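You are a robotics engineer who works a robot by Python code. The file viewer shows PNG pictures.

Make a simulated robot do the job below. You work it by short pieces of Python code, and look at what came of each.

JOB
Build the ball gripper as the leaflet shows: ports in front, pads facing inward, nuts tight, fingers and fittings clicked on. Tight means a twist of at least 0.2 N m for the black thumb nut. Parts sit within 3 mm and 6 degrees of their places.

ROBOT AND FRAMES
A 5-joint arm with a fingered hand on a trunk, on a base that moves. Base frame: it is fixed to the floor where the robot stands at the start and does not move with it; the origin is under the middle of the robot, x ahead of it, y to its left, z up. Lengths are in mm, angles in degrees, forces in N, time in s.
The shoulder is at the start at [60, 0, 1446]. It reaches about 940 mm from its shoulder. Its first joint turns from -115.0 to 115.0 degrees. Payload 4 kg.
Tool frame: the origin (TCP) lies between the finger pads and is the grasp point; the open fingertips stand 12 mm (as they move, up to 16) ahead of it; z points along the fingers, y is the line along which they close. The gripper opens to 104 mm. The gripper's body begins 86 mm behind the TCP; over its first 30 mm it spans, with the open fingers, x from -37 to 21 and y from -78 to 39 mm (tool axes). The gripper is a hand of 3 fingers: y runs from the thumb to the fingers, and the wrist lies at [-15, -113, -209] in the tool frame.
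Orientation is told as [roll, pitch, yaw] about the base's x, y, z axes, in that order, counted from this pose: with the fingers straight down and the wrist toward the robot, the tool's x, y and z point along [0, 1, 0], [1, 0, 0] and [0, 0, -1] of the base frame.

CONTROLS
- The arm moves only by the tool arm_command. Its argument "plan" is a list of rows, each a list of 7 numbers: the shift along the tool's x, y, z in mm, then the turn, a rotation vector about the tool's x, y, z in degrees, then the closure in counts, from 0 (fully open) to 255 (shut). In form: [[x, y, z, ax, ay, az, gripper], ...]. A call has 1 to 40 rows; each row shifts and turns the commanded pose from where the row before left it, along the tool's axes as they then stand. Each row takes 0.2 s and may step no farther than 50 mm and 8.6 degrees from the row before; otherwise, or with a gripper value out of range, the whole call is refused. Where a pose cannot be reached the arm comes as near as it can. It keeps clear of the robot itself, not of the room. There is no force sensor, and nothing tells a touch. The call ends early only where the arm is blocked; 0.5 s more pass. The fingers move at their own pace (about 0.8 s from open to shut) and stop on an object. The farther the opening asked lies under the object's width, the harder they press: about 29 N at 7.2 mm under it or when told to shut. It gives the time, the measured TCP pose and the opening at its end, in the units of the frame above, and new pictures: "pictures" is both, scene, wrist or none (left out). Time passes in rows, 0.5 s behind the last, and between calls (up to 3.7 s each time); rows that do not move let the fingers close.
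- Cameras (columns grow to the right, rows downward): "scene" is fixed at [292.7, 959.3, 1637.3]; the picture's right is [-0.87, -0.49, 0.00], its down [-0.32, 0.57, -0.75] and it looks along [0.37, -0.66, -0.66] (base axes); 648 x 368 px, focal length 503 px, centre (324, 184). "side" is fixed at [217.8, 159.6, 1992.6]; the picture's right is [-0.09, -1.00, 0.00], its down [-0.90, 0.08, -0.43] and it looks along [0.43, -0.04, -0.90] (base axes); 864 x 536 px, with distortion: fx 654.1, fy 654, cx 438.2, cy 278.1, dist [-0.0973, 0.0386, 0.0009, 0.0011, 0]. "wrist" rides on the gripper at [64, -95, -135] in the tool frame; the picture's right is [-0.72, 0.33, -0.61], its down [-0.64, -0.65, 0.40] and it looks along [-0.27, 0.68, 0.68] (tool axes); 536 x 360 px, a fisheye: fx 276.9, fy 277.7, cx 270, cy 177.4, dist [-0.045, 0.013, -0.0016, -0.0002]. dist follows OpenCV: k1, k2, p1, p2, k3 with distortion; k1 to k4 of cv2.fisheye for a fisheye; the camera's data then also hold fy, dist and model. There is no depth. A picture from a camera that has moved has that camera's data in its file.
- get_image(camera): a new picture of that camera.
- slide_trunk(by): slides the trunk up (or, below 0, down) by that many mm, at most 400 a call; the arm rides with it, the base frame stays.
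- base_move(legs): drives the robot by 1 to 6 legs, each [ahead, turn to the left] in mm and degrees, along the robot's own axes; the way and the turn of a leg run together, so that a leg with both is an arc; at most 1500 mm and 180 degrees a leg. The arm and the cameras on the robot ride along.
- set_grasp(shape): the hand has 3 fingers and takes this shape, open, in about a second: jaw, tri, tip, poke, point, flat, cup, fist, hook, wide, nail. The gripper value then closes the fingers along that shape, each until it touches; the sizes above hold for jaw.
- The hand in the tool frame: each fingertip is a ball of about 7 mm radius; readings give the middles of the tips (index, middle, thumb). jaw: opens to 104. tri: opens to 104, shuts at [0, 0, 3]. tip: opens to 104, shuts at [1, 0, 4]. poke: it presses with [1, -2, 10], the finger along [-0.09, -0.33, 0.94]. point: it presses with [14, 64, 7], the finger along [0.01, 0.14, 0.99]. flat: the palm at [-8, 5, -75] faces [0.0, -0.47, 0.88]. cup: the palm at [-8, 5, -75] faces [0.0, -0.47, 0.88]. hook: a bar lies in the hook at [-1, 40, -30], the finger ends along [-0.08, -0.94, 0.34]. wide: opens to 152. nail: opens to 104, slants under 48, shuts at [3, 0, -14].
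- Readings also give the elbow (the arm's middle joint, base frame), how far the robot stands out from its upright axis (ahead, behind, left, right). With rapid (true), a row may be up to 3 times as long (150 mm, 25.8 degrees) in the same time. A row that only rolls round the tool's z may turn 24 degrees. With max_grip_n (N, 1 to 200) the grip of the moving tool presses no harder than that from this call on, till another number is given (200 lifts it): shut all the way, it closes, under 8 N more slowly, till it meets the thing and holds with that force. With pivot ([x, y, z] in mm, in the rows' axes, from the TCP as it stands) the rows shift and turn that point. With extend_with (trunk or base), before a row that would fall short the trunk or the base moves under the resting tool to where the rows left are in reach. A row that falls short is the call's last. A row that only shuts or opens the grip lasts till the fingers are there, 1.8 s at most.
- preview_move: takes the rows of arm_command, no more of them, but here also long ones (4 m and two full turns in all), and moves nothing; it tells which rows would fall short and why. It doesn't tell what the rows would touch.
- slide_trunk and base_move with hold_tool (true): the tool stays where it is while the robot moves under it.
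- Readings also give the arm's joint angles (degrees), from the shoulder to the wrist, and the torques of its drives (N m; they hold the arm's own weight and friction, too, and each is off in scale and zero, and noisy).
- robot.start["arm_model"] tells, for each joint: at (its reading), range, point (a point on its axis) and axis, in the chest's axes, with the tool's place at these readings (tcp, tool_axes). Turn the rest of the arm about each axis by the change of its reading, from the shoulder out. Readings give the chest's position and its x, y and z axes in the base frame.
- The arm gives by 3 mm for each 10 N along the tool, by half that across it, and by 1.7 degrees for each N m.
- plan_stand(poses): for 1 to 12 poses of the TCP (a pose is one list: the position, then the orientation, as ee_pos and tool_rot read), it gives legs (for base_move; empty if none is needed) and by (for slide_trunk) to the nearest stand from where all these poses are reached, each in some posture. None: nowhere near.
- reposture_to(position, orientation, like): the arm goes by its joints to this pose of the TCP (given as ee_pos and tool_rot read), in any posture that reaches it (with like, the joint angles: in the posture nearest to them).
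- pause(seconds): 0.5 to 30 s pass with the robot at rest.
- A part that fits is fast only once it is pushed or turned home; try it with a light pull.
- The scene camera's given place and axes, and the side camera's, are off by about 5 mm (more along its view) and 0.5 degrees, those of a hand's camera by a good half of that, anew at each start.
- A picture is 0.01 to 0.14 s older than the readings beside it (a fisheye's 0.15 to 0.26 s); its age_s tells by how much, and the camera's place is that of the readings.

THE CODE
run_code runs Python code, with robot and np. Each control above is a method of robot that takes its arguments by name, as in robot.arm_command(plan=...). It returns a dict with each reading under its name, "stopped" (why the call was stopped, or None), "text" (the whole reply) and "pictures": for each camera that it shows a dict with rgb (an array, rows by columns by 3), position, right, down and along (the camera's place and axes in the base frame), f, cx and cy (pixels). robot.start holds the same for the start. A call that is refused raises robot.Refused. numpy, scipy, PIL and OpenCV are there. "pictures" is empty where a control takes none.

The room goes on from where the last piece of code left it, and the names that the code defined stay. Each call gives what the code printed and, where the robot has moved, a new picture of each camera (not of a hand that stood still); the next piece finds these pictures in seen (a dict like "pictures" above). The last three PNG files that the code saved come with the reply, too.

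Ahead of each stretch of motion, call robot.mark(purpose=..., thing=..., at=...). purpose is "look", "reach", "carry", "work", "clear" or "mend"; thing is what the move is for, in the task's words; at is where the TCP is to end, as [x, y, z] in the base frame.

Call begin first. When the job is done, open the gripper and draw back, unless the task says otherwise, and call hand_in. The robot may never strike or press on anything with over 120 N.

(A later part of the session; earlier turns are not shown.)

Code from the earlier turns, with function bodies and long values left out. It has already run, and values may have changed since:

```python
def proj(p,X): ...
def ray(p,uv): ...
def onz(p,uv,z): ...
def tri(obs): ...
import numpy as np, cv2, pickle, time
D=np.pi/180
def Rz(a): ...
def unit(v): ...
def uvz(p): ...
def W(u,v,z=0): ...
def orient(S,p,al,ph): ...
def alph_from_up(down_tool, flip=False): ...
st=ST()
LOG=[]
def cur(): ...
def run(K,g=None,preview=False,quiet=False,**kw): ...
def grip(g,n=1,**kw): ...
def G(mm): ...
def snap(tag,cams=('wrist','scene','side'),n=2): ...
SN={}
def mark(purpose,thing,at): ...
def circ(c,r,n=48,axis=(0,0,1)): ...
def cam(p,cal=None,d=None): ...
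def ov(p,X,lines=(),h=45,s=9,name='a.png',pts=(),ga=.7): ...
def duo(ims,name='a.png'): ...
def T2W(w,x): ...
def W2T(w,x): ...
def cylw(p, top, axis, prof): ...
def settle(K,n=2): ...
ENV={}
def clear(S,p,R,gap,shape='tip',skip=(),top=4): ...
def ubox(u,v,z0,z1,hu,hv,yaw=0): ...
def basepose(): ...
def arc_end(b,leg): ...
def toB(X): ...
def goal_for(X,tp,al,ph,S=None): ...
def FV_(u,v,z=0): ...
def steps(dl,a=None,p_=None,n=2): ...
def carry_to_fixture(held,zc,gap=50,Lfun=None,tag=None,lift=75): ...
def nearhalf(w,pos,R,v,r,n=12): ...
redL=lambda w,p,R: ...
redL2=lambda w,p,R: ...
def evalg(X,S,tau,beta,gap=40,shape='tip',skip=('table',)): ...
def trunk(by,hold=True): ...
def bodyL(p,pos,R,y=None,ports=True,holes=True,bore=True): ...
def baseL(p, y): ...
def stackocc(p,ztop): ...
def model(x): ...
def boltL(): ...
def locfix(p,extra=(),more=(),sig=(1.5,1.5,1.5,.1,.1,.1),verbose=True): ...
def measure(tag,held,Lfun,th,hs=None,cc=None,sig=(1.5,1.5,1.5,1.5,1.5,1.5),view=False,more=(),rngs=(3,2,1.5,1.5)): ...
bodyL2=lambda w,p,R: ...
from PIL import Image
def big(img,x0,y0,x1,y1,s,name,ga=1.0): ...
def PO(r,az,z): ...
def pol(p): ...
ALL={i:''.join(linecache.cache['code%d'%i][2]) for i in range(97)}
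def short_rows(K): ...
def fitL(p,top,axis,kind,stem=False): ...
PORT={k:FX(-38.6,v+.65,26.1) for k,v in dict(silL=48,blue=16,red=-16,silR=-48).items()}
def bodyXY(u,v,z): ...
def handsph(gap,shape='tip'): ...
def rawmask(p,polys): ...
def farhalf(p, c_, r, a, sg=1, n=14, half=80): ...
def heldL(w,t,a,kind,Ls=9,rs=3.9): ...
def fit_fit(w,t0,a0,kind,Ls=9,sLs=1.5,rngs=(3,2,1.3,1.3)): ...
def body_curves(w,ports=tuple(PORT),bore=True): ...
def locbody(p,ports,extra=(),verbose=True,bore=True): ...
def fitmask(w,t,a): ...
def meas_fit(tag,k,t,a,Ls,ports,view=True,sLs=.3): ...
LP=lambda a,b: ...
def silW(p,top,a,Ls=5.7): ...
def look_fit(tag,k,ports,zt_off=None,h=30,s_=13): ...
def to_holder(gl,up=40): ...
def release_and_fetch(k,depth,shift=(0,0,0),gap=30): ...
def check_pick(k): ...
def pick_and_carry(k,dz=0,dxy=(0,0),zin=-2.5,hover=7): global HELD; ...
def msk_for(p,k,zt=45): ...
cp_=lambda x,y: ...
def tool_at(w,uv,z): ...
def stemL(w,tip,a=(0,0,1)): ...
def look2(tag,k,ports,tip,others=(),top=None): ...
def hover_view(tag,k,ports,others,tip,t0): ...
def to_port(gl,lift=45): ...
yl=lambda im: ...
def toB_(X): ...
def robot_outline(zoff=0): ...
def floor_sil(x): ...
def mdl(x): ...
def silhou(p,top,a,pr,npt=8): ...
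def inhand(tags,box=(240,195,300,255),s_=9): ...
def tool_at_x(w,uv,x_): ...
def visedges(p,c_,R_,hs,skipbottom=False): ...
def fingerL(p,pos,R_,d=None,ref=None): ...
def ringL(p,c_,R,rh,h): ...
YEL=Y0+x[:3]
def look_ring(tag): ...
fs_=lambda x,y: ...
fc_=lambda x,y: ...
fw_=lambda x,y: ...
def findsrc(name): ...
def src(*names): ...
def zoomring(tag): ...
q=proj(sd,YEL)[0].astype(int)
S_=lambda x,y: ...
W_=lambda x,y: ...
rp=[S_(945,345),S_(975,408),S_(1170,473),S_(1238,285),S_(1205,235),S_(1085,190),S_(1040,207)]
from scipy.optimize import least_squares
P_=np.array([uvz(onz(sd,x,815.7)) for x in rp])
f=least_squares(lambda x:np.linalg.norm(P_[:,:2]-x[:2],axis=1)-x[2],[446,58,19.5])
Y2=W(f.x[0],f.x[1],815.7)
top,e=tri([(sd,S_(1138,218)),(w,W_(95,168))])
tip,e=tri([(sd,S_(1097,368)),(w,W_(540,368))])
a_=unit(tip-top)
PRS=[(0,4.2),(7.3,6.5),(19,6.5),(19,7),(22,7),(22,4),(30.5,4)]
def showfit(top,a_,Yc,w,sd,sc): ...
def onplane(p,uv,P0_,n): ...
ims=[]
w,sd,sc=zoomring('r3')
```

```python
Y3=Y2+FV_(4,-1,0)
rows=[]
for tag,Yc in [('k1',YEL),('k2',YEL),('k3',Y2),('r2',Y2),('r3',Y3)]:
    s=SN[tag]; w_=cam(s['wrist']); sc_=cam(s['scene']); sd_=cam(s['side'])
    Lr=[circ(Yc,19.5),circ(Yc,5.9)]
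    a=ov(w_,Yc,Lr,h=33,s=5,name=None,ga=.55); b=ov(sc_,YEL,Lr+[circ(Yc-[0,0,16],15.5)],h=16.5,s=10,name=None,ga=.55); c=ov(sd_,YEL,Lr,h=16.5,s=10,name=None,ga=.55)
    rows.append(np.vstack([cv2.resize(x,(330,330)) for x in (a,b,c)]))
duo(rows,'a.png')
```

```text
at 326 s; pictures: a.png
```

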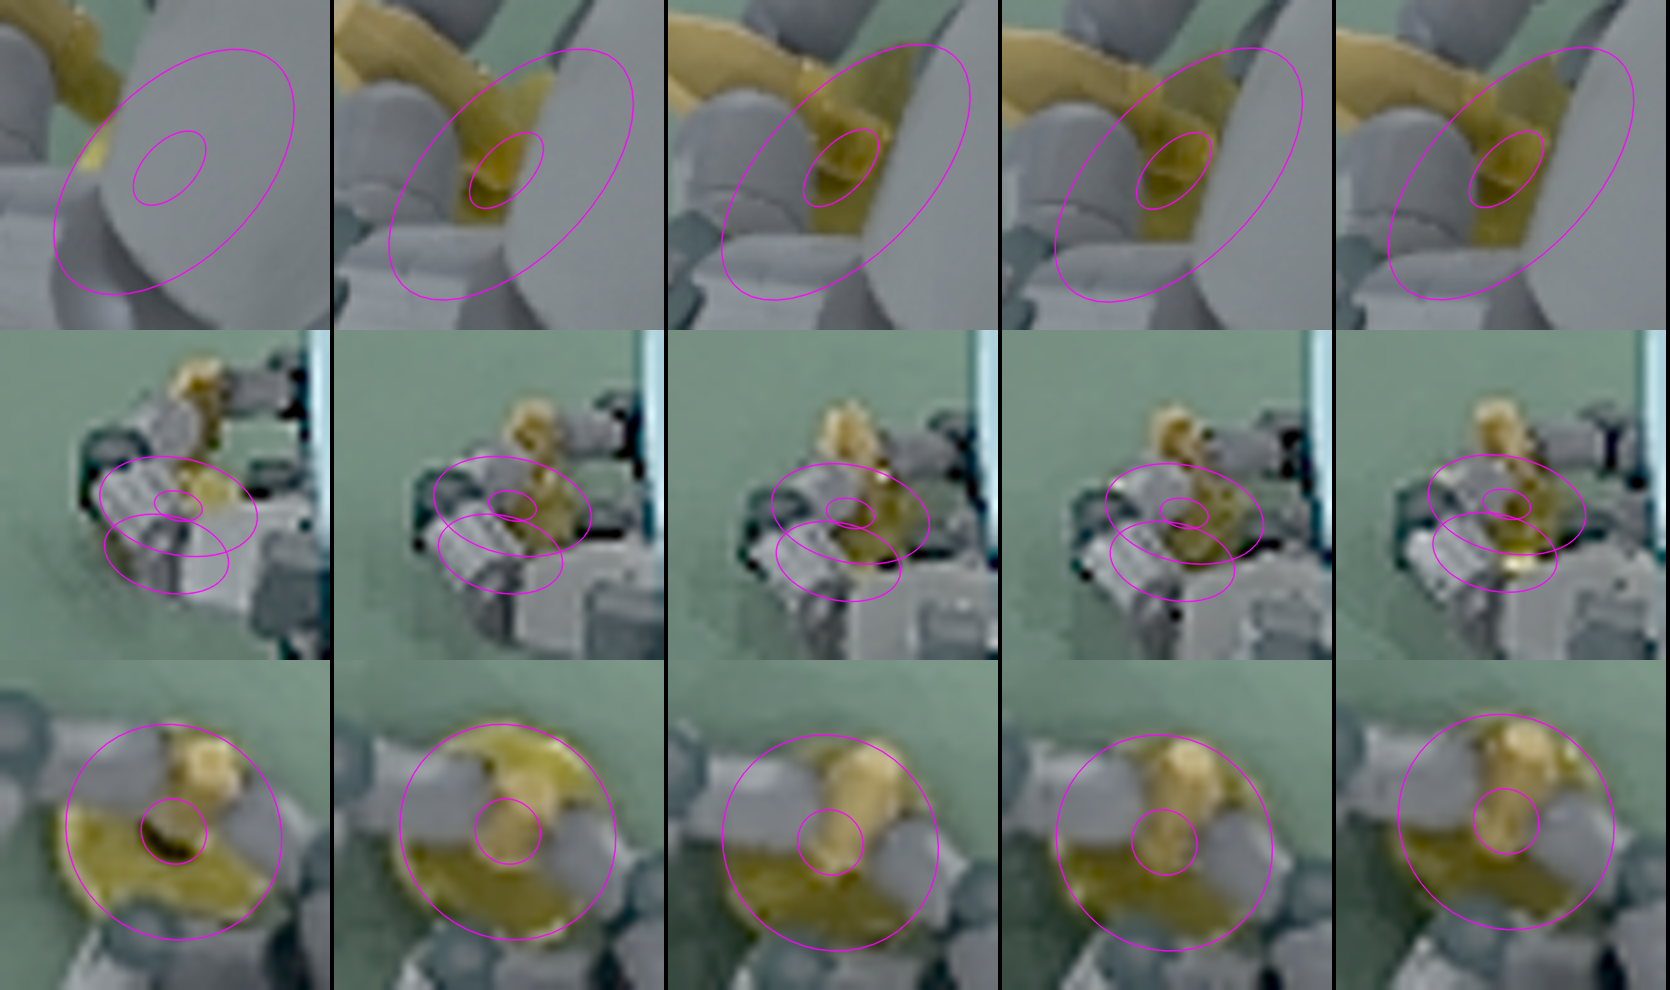

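```python
src('handsph')
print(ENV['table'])
tipT=W2T(cam(SN['r2']['wrist']),tip); topT=W2T(cam(SN['r2']['wrist']),top); knT=np.array([-9,-1,-33.3])
for zc in (0.11,0.06,0.02,-0.02):
    a,p_=alph_from_up([-1,0,zc]); 
    R,_=orient(st.S,st.p,a,p_)
    dk=(R@(knT-tipT))[2]; h=7.2+0.5-dk
    gl=goal_for(Y3+[0,0,h],tipT,a,p_); R,_=orient(st.S,gl,a,p_)
    o,I=clear(st.S,gl,R,10,'nail',('yel',),4)
    print(zc,np.round([a,p_],1),'tip h %.1f'%h,'tilt %.1f'%(np.arccos((R@unit(topT-tipT))[2])/D),uvz(R@unit(topT-tipT)),uvz(gl),o,I['q'])
print(clear(st.S,st.p,st.R,10,'nail',('yel',),4)[0])
```

```text
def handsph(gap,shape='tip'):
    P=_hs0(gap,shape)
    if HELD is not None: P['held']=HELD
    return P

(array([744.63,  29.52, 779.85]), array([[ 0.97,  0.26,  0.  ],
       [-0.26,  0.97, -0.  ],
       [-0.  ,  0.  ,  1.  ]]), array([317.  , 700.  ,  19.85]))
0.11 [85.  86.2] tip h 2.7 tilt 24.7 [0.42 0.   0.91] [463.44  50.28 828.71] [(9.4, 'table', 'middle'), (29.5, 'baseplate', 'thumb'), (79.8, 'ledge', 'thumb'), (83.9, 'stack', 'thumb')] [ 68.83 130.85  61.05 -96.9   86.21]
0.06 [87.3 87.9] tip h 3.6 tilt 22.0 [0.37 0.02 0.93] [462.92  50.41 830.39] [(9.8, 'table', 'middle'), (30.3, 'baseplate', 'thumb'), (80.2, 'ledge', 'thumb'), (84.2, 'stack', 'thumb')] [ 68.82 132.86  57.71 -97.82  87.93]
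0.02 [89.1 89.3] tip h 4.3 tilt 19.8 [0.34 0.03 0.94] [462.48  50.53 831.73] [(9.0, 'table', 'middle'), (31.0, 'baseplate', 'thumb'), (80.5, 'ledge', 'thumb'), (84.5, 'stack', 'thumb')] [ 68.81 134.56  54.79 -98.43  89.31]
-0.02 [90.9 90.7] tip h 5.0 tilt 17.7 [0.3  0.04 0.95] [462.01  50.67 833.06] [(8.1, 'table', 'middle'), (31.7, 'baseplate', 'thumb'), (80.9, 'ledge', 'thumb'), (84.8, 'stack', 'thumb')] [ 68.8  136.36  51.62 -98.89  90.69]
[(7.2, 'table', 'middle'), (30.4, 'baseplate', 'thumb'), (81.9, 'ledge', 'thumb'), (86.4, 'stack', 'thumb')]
at 326 s; pictures: none, as the robot has not moved
```

```python
def ringfit(sd,Y0,r0=19.8,show=True,name='c.png'):
    # outline of the flange against the green table, side camera
    im=sd['rgb'].astype(float); yel=(im[...,0]-im[...,1]*0.72)
    pts=[]
    for th in np.arange(0,360,4):
        d=W(np.cos(th*D),np.sin(th*D),0)-W(0,0,0); rr=np.arange(r0-5,r0+5,.25)
        uv=proj(sd,Y0+rr[:,None]*d); 
        from scipy.ndimage import map_coordinates as mc
        c=np.stack([mc(im[...,k],[uv[:,1],uv[:,0]],order=1) for k in range(3)],1)
        y=(c[:,0]-c[:,2])/(c.sum(1)/3+10); gsat=(c[-4:,1]-c[-4:,0]).mean()/(c[-4:].mean()+10)
        if y[:6].mean()>0.55 and gsat>0.15:
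            f=c[:,0]-c[:,2]; hi=f[:8].mean(); lo=f[-4:].mean(); i=np.where(f>(hi+lo)/2)[0][-1]
            if i<len(rr)-2: pts.append(Y0+d*(rr[i]+.25*(f[i]-(hi+lo)/2)/(f[i]-f[i+1])))
    pts=np.array(pts); return pts
for tag,Yc in [('k1',YEL),('k2',YEL),('r2',Y2),('r3',Y3)]:
    sd_=cam(SN[tag]['side']); P_=np.array([uvz(x) for x in ringfit(sd_,Yc)])
    f=least_squares(lambda x:np.linalg.norm(P_[:,:2]-x[:2],axis=1)-x[2],np.r_[uvz(Yc)[:2],19.5],loss='soft_l1',f_scale=.3); print(tag,len(P_),f.x,np.abs(f.fun).mean().round(2),uvz(Yc))
Y3=W(f.x[0],f.x[1],815.7)
a,p_=alph_from_up([-1,-0.01,0.03])
gl=goal_for(Y3+FV_(-0.3,0,4.2),tipT,a,p_); print(uvz(gl),uvz(st.p),uvz(st.cp),a,p_)
```

```text
k1 27 [446.68  58.47  19.9 ] 0.1 [446.86  57.36 815.66]
k2 36 [447.1   58.13  19.61] 0.51 [446.86  57.36 815.66]
r2 31 [444.05  59.27  19.92] 0.43 [444.57  59.2  815.7 ]
r3 28 [448.68  59.07  19.26] 0.54 [448.57  58.2  815.7 ]
[462.44  51.5  831.54] [459.1   51.48 826.4 ] [460.67  51.45 827.64] 88.97251979986365 88.5083088555121
at 326 s; pictures: none, as the robot has not moved
```

```python
glc=gl+FV_(0.8,-0.3,0.6)
mark('mend','left silencer',glc)
k0=cur()
K=np.array([np.r_[st.cp+FV_(0,0,2.5),k0[3]+1,k0[4]+.6],np.r_[glc+FV_(-1.2,0,0),k0[3]+3,k0[4]+1.7],np.r_[glc,a,p_]])
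r=run(settle(K,3))
w,sd,sc=zoomring('r4')
def ringc(sd,Y0):
    P_=np.array([uvz(x) for x in ringfit(sd,Y0)])
    f=least_squares(lambda x:np.linalg.norm(P_[:,:2]-x[:2],axis=1)-19.9,uvz(Y0)[:2],loss='soft_l1',f_scale=.3); print('ring',len(P_),f.x,np.abs(f.fun).mean().round(2)); return W(f.x[0],f.x[1],815.7)
Y4=ringc(sd,Y3)
tp_,tt_=T2W(w,topT),T2W(w,tipT); print('tip',uvz(tt_-Y4),'top',uvz(tp_-Y4))
showfit(tp_,unit(tt_-tp_),Y4,w,sd,sc)
```

```text
t 327.4 stop=None p [459.8 -71.4 833.2] uvz [462.7   49.23 833.2 ] err(uvz) [-0.54 -1.97  1.06] erot [ 0.13 -0.16  0.19] gap 8.4
   al,ph,psi,off [ 88.96  88.7  -69.39   0.87] S [ 180.27  377.57 1441.6 ] head 1.3 q [ 69.9 134.2  55.5 -98.7  88.6] tq [ -0.18 -10.7   -1.29  -0.93  -0.08] tips [[4.3, 6.2, -14.1], [-8.3, -3.3, -54.1], [2.3, -17.0, -15.6]]
ring 25 [450.26  59.69] 0.44
tip [-1.62 -2.92  5.83] top [ 8.86 -1.93 34.13]
at 327 s; pictures: scene, wrist, side, b.png, a.png
```

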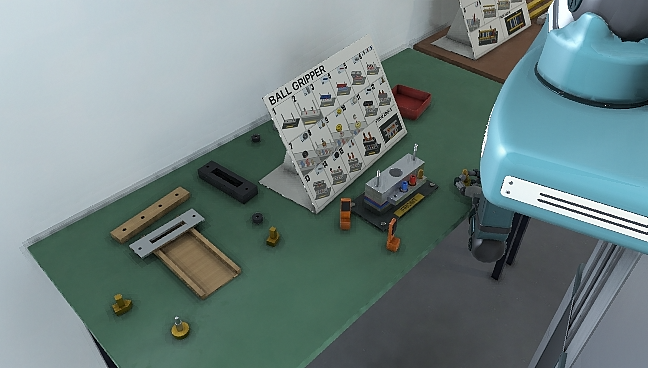

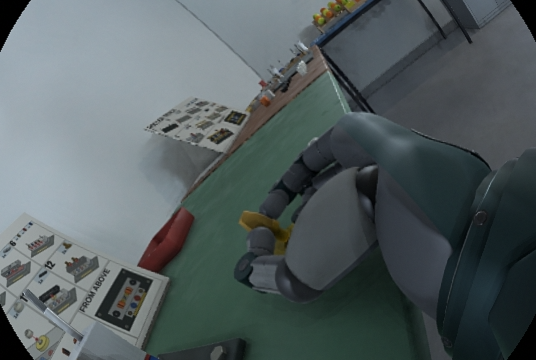

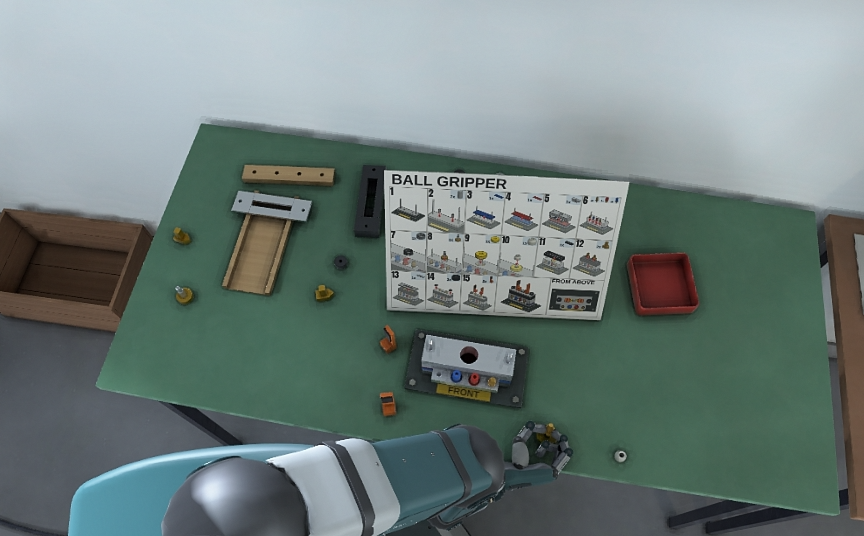

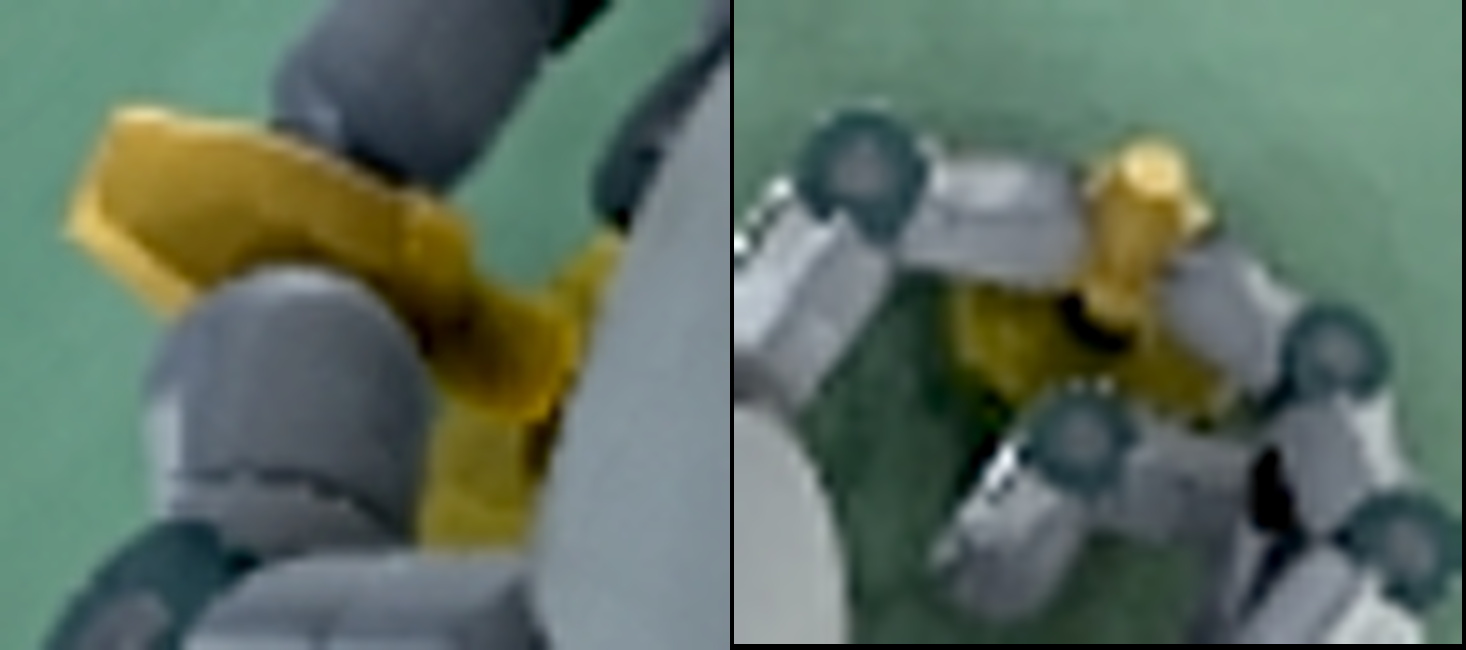

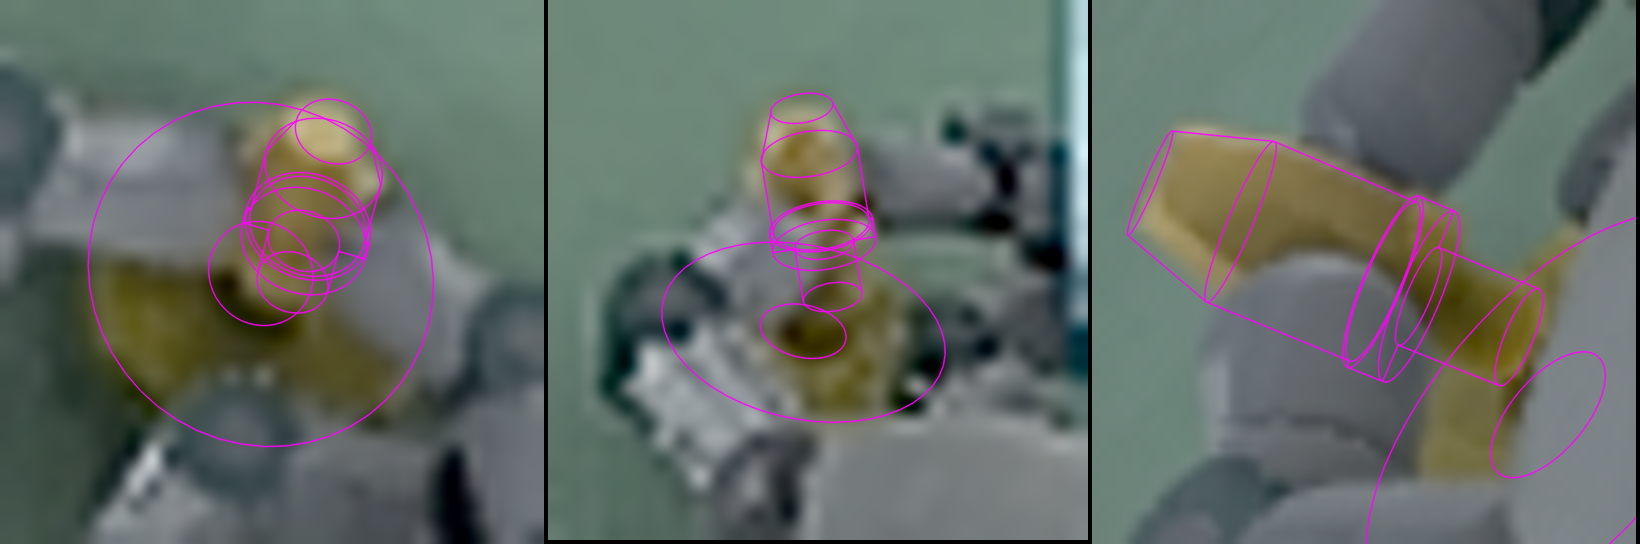

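```python
s=snap('r5',n=12); w=cam(s['wrist']); sd=cam(s['side']); sc=cam(s['scene'])
Y5=W(449.1,59.1,815.7)
off=FV_(-0.2,1.0,-0.7)
tp_,tt_=T2W(w,topT)+off,T2W(w,tipT)+off; a_=unit(tt_-tp_)
print(uvz(tt_-Y5))
L=[circ(Y5,19.9),circ(Y5,5.9),circ(tt_,4,axis=a_),circ(tp_,4.2,axis=a_)]+silhou(sd,tp_,a_,PRS)
L2_=[circ(Y5,19.9),circ(Y5,5.9),circ(tt_,4,axis=a_),circ(tp_,4.2,axis=a_)]+silhou(sc,tp_,a_,PRS)
duo([np.vstack([ov(sd,Y5+[0,0,8],L,h=12,s=20,name=None,ga=.6),ov(sd,Y5+[0,0,8],[],h=12,s=20,name=None,ga=.6)]),np.vstack([ov(sc,Y5+[0,0,12],L2_,h=12,s=20,name=None,ga=.6),ov(sc,Y5+[0,0,12],[],h=12,s=20,name=None,ga=.6)])])
```

```text
[-0.66 -1.33  5.13]
at 327 s; pictures: a.png
```

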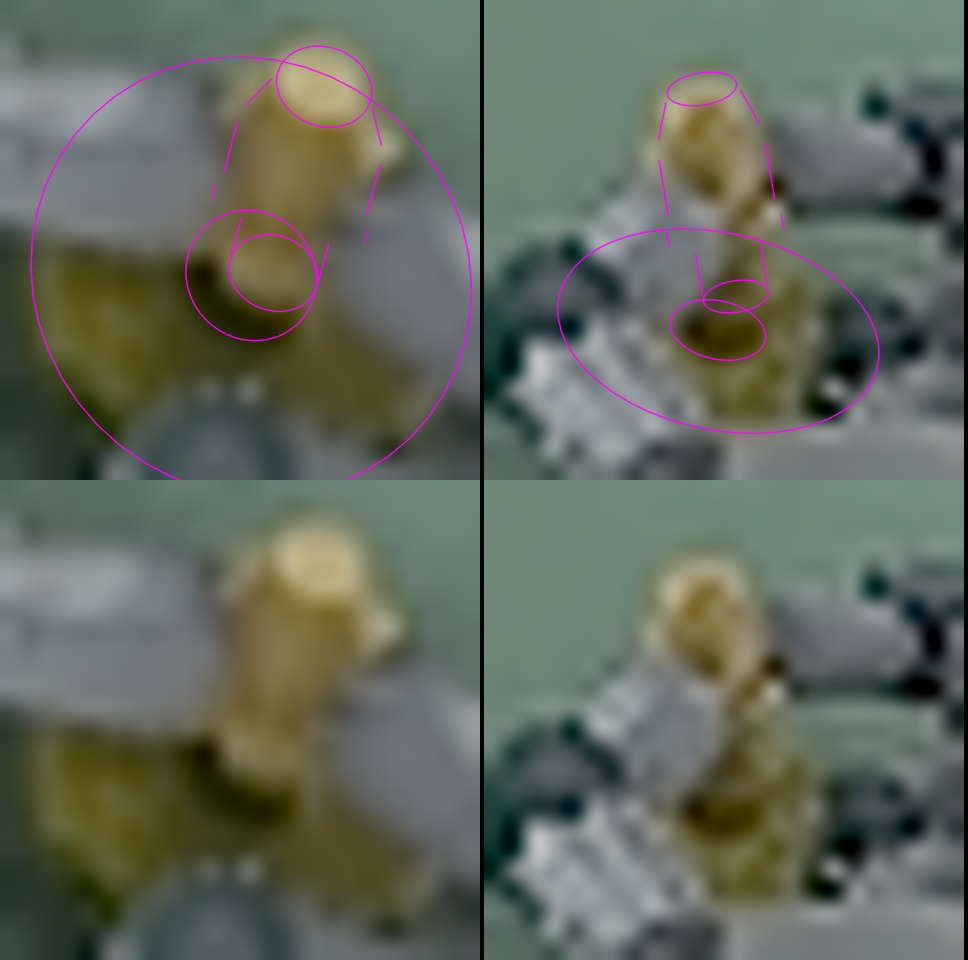

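```python
mark('mend','left silencer',st.cp)
r=grip(G(21),n=2)
s=snap('r6',n=6); w=cam(s['wrist']); sd=cam(s['side']); sc=cam(s['scene'])
tp_=Y5+[0,0,22]; a_=np.array([0,0,-1.])
showfit(tp_,a_,Y5,w,sd,sc)
```

```text
t 328.6 stop=None p [459.8 -71.3 833.2] uvz [462.67  49.33 833.2 ] err(uvz) [-0.57 -1.87  1.06] erot [ 0.13 -0.16  0.19] gap 22.1
   al,ph,psi,off [ 88.96  88.7  -69.39   0.87] S [ 180.24  377.67 1441.6 ] head 1.3 q [ 69.9 134.1  55.5 -98.7  88.6] tq [ -0.26 -10.83  -0.77  -0.98  -0.06] tips [[3.8, 18.5, -13.3], [-8.6, -4.4, -47.6], [2.5, -19.7, -15.0]]
at 329 s; pictures: scene, wrist, side, a.png
```

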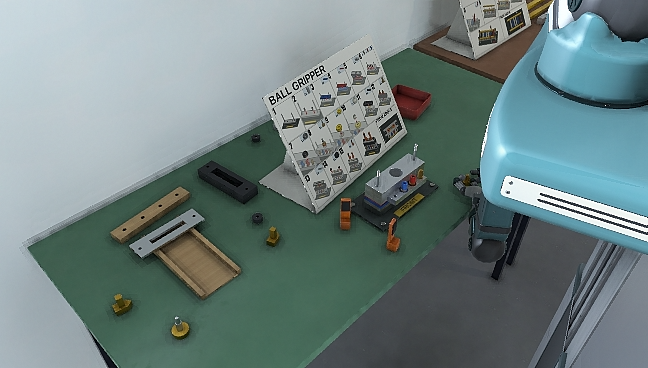

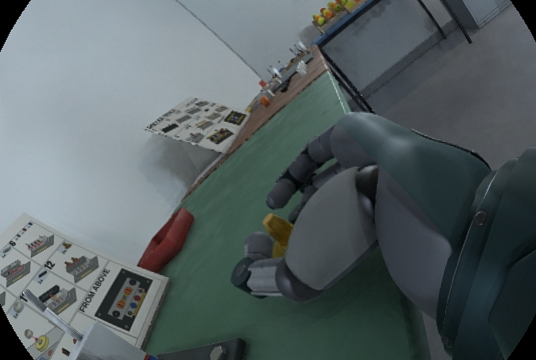

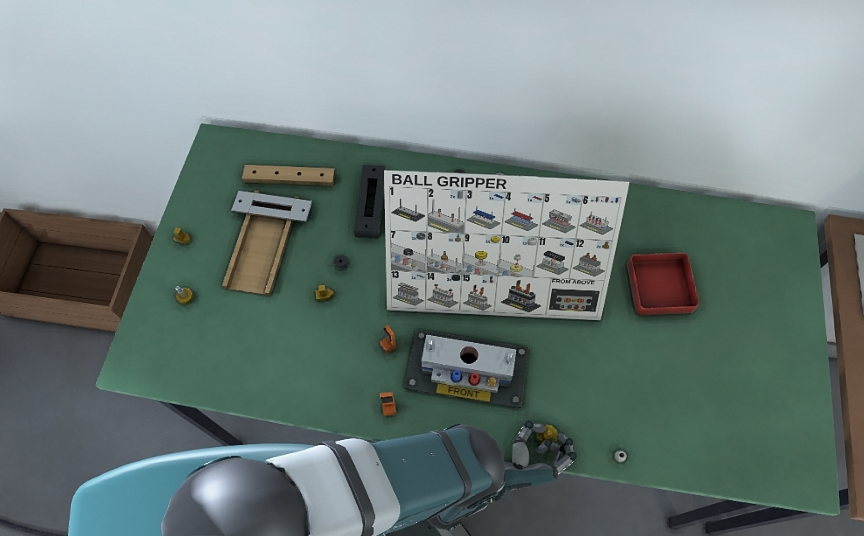

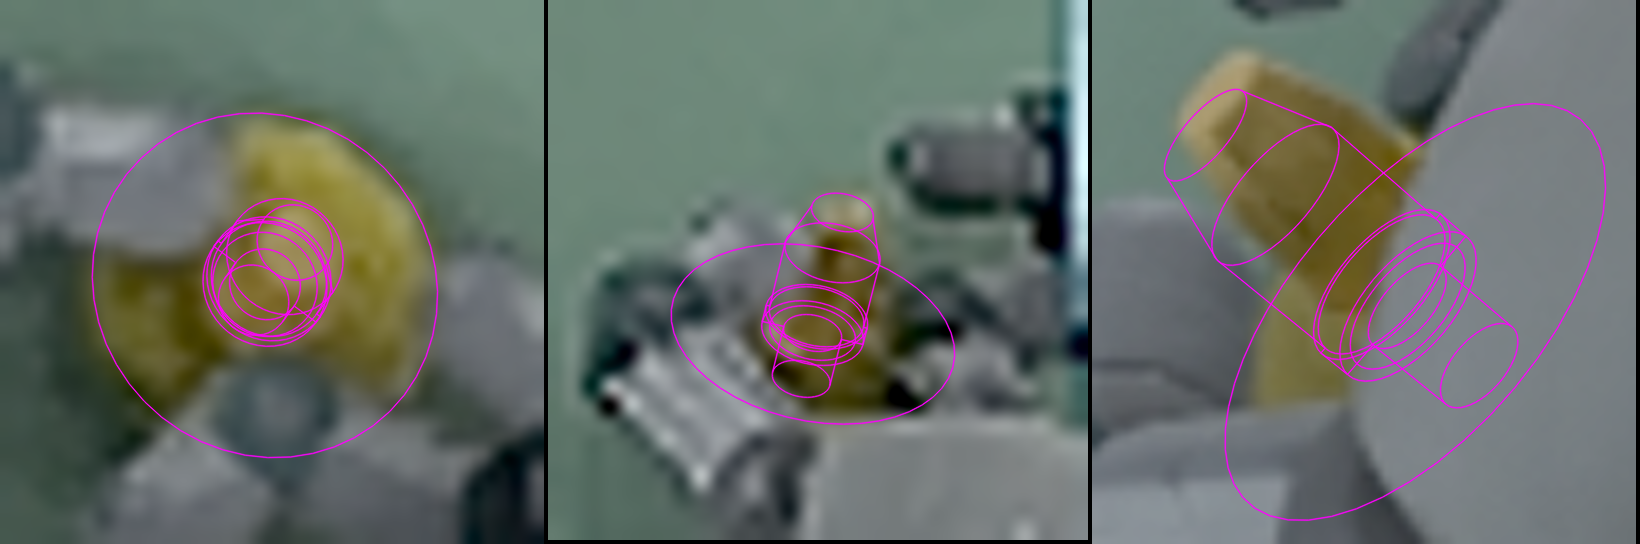

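```python
src('arc_end','basepose','pol','PO','to_port','to_holder','pick_and_carry','check_pick','hover_view','look2')
print({k:uvz(v) for k,v in PORT.items()})
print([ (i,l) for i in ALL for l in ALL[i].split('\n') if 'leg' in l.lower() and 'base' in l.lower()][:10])
```

```text
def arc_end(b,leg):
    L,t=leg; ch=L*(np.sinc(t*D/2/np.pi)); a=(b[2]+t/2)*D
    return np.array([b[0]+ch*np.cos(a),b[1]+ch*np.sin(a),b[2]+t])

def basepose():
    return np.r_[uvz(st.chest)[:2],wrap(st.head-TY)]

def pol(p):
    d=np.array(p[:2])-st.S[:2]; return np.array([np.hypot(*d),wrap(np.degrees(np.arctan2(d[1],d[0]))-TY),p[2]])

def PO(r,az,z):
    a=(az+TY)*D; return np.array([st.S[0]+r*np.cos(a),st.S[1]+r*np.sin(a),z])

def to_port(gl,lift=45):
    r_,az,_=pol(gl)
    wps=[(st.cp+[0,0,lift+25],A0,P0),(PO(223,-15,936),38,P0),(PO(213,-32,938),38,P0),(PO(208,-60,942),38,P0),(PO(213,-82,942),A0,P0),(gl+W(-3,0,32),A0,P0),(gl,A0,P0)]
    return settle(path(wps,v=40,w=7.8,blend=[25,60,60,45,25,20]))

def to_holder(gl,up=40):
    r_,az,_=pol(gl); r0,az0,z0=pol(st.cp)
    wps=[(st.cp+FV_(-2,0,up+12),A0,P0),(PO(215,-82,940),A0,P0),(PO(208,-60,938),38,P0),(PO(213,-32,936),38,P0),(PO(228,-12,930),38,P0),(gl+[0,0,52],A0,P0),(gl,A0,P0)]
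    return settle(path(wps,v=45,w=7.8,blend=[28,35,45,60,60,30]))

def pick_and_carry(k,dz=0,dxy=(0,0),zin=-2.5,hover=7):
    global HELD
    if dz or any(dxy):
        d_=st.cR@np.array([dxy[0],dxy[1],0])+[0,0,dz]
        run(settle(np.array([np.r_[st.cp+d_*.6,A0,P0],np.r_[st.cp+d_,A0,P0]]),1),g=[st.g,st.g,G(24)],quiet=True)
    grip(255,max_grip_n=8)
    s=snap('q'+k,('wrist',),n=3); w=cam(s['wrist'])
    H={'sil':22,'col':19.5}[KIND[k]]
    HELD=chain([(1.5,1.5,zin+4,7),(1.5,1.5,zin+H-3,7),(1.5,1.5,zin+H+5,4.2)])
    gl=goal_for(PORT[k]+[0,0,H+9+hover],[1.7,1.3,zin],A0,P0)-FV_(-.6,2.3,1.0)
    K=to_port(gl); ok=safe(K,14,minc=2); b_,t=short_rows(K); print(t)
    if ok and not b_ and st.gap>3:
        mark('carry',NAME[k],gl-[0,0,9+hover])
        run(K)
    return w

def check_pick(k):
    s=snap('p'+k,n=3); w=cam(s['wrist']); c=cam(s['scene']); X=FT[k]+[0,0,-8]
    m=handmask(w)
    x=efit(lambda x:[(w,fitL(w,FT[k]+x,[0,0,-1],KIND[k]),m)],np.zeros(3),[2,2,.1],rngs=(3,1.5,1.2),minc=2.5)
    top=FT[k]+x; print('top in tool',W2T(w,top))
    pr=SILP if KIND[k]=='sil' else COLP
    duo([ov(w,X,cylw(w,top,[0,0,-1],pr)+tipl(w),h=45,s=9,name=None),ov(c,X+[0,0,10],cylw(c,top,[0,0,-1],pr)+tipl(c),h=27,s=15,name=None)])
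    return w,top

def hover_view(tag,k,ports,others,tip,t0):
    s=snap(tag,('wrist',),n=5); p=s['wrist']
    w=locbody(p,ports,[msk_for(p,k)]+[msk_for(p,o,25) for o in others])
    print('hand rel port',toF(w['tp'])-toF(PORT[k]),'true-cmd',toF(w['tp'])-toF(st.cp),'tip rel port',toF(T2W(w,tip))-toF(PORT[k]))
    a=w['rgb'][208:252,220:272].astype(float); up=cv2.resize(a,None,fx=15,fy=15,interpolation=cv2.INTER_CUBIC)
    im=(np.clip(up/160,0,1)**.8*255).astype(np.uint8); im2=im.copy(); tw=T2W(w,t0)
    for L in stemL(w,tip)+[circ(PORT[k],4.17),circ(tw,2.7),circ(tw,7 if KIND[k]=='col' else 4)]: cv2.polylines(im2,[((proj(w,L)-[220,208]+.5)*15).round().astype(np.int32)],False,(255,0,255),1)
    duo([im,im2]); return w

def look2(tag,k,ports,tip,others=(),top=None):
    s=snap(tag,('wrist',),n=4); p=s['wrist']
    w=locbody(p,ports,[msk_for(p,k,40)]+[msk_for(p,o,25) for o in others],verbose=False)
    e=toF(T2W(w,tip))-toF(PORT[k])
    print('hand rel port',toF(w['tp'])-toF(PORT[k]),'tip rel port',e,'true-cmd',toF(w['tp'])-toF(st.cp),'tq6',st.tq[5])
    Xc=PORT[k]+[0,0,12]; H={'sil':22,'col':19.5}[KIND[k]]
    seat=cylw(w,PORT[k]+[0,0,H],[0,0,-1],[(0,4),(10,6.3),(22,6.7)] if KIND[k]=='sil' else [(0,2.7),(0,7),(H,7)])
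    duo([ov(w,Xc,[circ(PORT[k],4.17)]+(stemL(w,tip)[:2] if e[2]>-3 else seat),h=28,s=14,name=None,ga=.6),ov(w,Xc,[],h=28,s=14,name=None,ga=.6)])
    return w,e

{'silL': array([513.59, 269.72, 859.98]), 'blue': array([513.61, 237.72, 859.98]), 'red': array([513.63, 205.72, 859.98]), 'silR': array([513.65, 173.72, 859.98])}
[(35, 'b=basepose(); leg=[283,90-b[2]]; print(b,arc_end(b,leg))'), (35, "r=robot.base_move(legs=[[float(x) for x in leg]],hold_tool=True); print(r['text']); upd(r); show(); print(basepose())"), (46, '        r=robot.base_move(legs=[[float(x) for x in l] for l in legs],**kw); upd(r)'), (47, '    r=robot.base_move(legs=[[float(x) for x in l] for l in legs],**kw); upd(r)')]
at 329 s; pictures: none, as the robot has not moved
```

```python
src('_hs0','locbody','msk_for','handmask','fitL','ringL','stemL','inhand','brass_c')
print(list(SN.keys()))
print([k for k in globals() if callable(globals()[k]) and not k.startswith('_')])
```

```text
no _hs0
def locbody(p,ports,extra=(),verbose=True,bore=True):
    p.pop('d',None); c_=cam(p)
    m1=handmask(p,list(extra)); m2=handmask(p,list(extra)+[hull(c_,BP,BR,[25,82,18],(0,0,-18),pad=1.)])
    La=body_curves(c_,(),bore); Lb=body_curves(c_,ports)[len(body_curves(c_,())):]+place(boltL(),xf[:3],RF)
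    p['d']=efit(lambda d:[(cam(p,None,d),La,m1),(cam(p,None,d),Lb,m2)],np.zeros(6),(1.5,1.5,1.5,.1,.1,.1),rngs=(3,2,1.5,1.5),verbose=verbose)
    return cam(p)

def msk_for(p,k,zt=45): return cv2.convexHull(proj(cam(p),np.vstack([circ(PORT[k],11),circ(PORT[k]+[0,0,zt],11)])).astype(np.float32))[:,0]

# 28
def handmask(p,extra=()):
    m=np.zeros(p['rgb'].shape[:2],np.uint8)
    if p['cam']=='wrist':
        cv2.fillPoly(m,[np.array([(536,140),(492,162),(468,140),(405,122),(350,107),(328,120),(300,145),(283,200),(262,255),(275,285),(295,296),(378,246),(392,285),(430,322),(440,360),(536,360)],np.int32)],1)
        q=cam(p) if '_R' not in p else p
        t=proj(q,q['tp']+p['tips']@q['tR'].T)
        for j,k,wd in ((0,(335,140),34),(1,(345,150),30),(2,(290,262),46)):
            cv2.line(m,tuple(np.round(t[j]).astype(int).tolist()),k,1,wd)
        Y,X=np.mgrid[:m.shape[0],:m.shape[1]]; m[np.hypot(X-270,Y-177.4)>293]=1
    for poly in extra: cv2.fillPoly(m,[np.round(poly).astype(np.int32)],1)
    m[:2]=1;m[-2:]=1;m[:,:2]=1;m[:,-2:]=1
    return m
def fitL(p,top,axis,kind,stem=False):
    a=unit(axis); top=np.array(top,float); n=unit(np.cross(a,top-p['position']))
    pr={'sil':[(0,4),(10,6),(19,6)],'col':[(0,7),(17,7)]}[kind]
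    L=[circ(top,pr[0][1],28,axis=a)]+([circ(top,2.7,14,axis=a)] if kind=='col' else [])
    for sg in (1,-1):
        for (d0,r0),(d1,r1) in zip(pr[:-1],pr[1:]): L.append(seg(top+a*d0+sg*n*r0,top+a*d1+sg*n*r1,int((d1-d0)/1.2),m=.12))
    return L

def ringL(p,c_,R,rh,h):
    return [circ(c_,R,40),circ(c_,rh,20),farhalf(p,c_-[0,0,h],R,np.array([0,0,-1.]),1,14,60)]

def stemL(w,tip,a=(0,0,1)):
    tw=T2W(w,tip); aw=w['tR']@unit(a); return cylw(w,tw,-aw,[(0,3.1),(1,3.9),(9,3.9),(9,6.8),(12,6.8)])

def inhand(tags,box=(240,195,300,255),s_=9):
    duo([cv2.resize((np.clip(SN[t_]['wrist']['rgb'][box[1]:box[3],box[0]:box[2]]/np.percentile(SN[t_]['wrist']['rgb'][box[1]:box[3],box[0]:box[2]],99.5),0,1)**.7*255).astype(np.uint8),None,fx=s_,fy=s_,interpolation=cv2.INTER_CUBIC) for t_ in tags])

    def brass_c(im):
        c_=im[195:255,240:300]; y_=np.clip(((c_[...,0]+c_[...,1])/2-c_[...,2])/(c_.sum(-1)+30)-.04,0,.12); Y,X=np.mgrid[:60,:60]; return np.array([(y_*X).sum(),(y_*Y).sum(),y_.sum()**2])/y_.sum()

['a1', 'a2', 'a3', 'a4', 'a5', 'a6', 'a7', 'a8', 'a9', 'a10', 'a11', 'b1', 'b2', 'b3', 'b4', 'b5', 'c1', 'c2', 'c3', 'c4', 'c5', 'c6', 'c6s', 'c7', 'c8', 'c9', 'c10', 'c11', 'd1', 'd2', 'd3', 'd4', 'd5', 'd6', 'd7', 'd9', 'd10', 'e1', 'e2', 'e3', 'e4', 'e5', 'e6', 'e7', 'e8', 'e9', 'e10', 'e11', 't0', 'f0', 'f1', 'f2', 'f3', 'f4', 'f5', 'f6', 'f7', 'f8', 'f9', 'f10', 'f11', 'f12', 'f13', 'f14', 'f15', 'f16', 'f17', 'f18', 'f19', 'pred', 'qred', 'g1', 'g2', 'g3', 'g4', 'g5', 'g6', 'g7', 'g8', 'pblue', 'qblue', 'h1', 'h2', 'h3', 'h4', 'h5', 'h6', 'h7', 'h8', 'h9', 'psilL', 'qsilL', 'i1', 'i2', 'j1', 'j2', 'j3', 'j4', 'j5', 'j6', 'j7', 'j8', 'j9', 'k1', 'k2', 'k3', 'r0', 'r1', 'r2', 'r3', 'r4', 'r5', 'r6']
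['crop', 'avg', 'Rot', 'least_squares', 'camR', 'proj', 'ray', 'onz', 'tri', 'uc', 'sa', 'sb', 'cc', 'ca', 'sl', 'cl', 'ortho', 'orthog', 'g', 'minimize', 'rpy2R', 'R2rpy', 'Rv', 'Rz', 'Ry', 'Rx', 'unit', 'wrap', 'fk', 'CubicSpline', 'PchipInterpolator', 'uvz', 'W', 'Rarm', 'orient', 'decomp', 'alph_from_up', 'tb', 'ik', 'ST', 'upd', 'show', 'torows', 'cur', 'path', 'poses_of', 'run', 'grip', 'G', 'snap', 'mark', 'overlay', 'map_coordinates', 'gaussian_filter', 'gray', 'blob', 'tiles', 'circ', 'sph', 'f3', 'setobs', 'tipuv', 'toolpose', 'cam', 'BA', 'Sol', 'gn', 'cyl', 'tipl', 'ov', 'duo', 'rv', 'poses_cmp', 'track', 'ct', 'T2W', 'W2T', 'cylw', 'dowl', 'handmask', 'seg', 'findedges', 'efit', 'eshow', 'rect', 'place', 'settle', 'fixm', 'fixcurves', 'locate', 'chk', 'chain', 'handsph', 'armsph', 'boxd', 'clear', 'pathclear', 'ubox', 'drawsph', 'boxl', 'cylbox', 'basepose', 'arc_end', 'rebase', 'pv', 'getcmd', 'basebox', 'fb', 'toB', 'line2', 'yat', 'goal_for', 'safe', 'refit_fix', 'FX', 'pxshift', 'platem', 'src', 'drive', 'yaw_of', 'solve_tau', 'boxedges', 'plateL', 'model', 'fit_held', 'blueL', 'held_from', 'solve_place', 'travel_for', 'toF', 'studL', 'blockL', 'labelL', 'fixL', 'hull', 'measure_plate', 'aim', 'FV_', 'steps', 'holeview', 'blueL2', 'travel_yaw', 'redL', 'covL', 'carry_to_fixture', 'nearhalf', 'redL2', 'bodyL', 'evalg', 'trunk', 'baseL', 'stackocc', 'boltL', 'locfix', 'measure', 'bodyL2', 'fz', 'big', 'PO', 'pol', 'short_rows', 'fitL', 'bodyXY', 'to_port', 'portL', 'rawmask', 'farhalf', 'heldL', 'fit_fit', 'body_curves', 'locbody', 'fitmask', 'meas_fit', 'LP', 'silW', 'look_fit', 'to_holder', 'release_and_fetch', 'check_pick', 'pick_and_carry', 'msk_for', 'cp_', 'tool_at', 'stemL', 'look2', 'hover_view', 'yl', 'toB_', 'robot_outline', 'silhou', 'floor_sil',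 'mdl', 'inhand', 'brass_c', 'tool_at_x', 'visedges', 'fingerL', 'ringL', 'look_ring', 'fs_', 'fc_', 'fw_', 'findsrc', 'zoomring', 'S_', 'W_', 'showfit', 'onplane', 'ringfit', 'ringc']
at 329 s; pictures: none, as the robot has not moved
```

```python
src('robot_outline','basebox','fb','toB','toB_','rebase')
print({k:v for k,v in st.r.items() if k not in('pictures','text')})
for t_ in ['a1','c1','e1','f1','i1','j1','j5','j9']:
    if 'side' in SN[t_]: print(t_,uvz(SN[t_]['side']['S']))
```

```text
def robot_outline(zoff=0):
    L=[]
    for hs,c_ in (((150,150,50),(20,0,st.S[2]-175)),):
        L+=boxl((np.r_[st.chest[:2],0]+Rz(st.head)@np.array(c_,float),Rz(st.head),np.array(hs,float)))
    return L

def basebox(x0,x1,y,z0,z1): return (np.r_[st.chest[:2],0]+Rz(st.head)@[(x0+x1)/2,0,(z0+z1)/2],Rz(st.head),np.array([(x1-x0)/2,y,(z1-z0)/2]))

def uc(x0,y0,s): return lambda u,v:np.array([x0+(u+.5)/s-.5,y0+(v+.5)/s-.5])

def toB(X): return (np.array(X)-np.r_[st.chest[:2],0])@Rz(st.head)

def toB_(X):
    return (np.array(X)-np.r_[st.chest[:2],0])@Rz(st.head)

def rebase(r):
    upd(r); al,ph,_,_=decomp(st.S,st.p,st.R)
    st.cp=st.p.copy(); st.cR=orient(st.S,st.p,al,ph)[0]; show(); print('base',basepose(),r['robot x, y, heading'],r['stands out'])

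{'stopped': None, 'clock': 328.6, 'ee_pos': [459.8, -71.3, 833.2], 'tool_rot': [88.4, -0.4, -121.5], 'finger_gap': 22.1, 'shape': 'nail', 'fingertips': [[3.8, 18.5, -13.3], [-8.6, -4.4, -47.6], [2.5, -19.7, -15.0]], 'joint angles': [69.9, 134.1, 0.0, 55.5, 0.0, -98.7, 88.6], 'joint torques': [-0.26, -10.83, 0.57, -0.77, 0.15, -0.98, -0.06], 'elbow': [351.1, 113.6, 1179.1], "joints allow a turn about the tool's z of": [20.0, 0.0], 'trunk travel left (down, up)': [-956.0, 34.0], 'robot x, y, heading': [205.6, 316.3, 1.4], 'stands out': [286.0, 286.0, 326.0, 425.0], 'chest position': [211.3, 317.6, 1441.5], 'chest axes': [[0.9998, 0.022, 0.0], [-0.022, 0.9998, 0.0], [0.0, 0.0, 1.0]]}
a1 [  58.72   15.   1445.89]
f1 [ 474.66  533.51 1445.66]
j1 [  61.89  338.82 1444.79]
at 329 s; pictures: none, as the robot has not moved
```

```python
sd=cam(SN['r6']['side'])
pts=[(68,530),(69,510),(72,492),(82,481),(110,468),(150,456),(200,447),(250,443),(290,444)]
for h in (150,250,330): print(h,[toB(onz(sd,np.array(p_,float),h))[:2].round().tolist() for p_ in pts])
Image.fromarray(np.clip(sd['rgb'][380:536,40:340],0,255).astype(np.uint8)).resize((1200,624),Image.BICUBIC).save('a.png')
sd1=SN['f1']['side']; Image.fromarray(np.clip(sd1['rgb'],0,255).astype(np.uint8)).resize((1296,804),Image.BICUBIC).save('b.png')
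```

```text
150 [[230.0, 836.0], [283.0, 839.0], [332.0, 836.0], [360.0, 810.0], [389.0, 732.0], [412.0, 618.0], [424.0, 474.0], [422.0, 331.0], [408.0, 217.0]]
250 [[218.0, 782.0], [268.0, 785.0], [314.0, 782.0], [340.0, 757.0], [368.0, 683.0], [390.0, 575.0], [401.0, 440.0], [399.0, 304.0], [386.0, 197.0]]
330 [[208.0, 739.0], [256.0, 742.0], [300.0, 739.0], [325.0, 715.0], [351.0, 645.0], [372.0, 542.0], [383.0, 412.0], [381.0, 283.0], [368.0, 180.0]]
at 329 s; pictures: a.png, b.png
```

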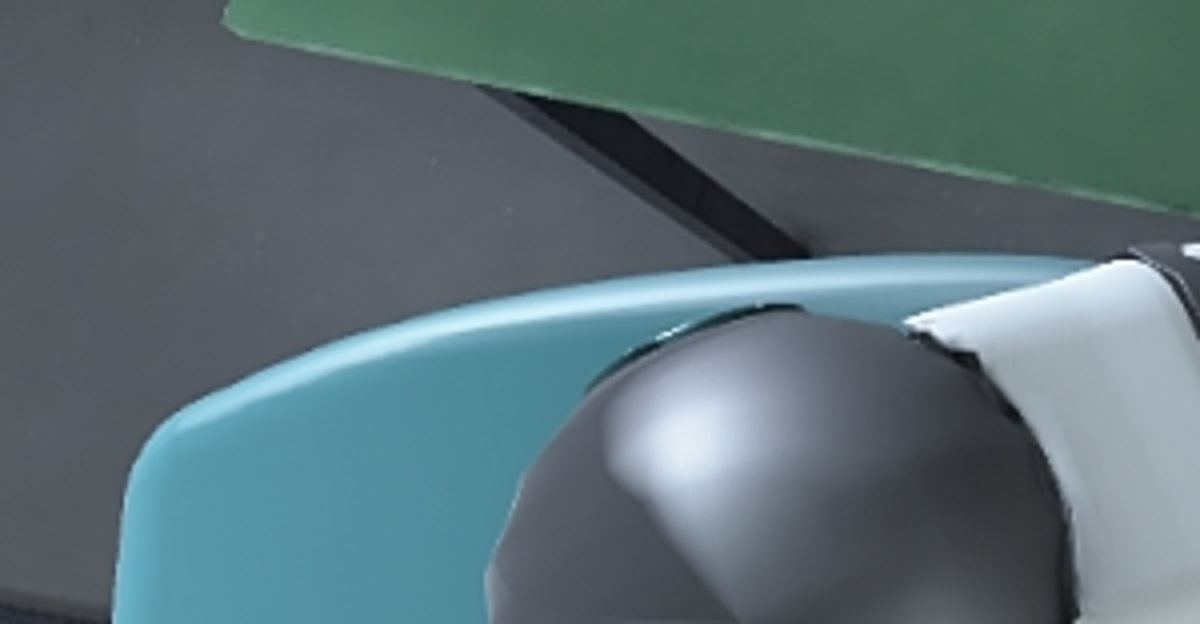

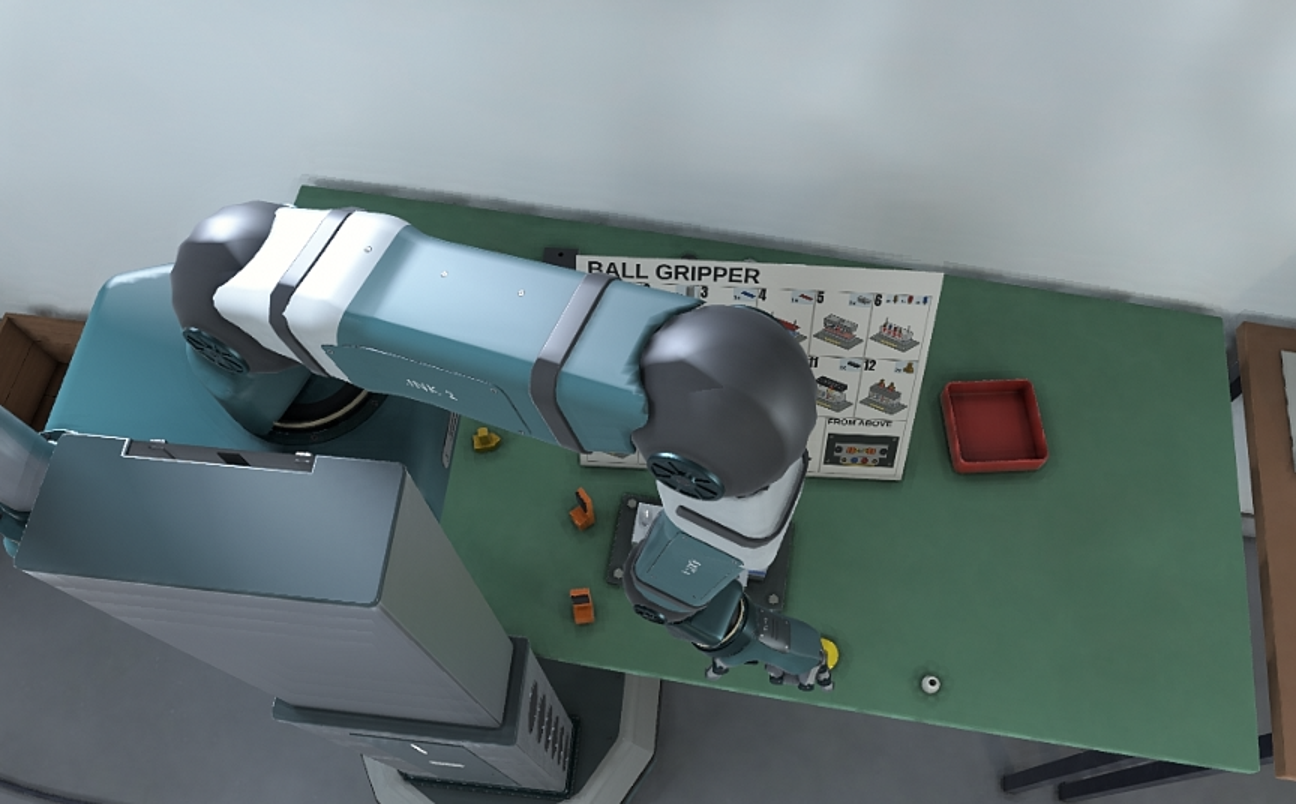

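```python
sd1c=cam(sd1)
L_=[l for l in LOG if abs(np.array(l['ee_pos'])-sd1['tp']).max()<.01][0]; print(L_['robot x, y, heading'],L_['chest position'])
bx=np.array(L_['chest position'][:2]); hd=L_['robot x, y, heading'][2]
for h in (60,120,180): print(h,[((onz(sd1c,np.array(p_,float)/1.5,h)-np.r_[bx,0])@Rz(hd))[:2].round().tolist() for p_ in [(660,685),(657,750),(595,802),(365,758),(378,802)]])
print(basepose())
```

```text
[538.8, 401.1, -10.3] [536.9, 404.5, 1445.5]
60 [[73.0, -271.0], [-50.0, -277.0], [-154.0, -170.0], [-120.0, 276.0], [-196.0, 235.0]]
120 [[62.0, -272.0], [-56.0, -277.0], [-158.0, -174.0], [-125.0, 258.0], [-199.0, 219.0]]
180 [[52.0, -273.0], [-63.0, -278.0], [-161.0, -178.0], [-130.0, 240.0], [-201.0, 202.0]]
[122.53 361.25  16.16]
at 329 s; pictures: none, as the robot has not moved
```

```python
BPOLY=np.array([(286,170),(140,326),(-140,326),(-286,170),(-286,-170),(-140,-326),(140,-326),(286,-170)],float)
def base_path(b,legs,n=15):
    out=[np.array(b,float)]
    for L,t in legs:
        b0=out[-1]; out+=[arc_end(b0,(L*f_,t*f_)) for f_ in np.linspace(0,1,n+1)[1:]]
    return np.array(out)
def leg_clear(B):
    best=1e9
    for b in B:
        c_,s_=np.cos(b[2]*D),np.sin(b[2]*D); P=(BPOLY@np.array([[c_,s_],[-s_,c_]])+b[:2]).astype(np.float32)
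        for x in [(425,859),(460,859),(425,893),(460,893)]: best=min(best,-cv2.pointPolygonTest(P,x,True))
    return best
def s_curve(b,goal,L1_,Ls=0):
    def res(x): return (base_path(b,[(L1_,x[0]),(x[1],x[2])]+([(Ls,0)] if Ls else []),1)[-1]-goal)*[1,1,5]
    x=least_squares(res,[20,200,-30]).x; return [(L1_,x[0]),(x[1],x[2])]+([(Ls,0)] if Ls else [])
b=basepose()
for L1_,Ls in [(60,0),(100,0),(140,0),(80,50),(110,40)]:
    legs=s_curve(b,np.array([417,519,4.]),L1_,Ls); print(np.round(legs).tolist(),leg_clear(base_path(b,legs)))
print('earlier',leg_clear(base_path([154,291,91],[(349,-91),(50,0)])),base_path([154,291,91],[(349,-91),(50,0)])[-1])
k0=cur()
ENV['yel']=ubox(429,469,39,79,800,816) if False else ENV['yel']
src('ubox','cylbox')
```

```text
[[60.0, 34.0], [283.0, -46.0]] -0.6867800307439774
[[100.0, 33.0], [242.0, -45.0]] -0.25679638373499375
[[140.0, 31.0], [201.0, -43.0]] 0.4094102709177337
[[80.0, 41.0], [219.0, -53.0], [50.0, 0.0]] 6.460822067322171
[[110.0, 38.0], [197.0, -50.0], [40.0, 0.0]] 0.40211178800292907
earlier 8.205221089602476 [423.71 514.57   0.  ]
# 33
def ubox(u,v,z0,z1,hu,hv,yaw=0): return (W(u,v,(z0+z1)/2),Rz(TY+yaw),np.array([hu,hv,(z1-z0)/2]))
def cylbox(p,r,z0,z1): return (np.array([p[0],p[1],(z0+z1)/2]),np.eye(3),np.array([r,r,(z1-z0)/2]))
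at 329 s; pictures: none, as the robot has not moved
```

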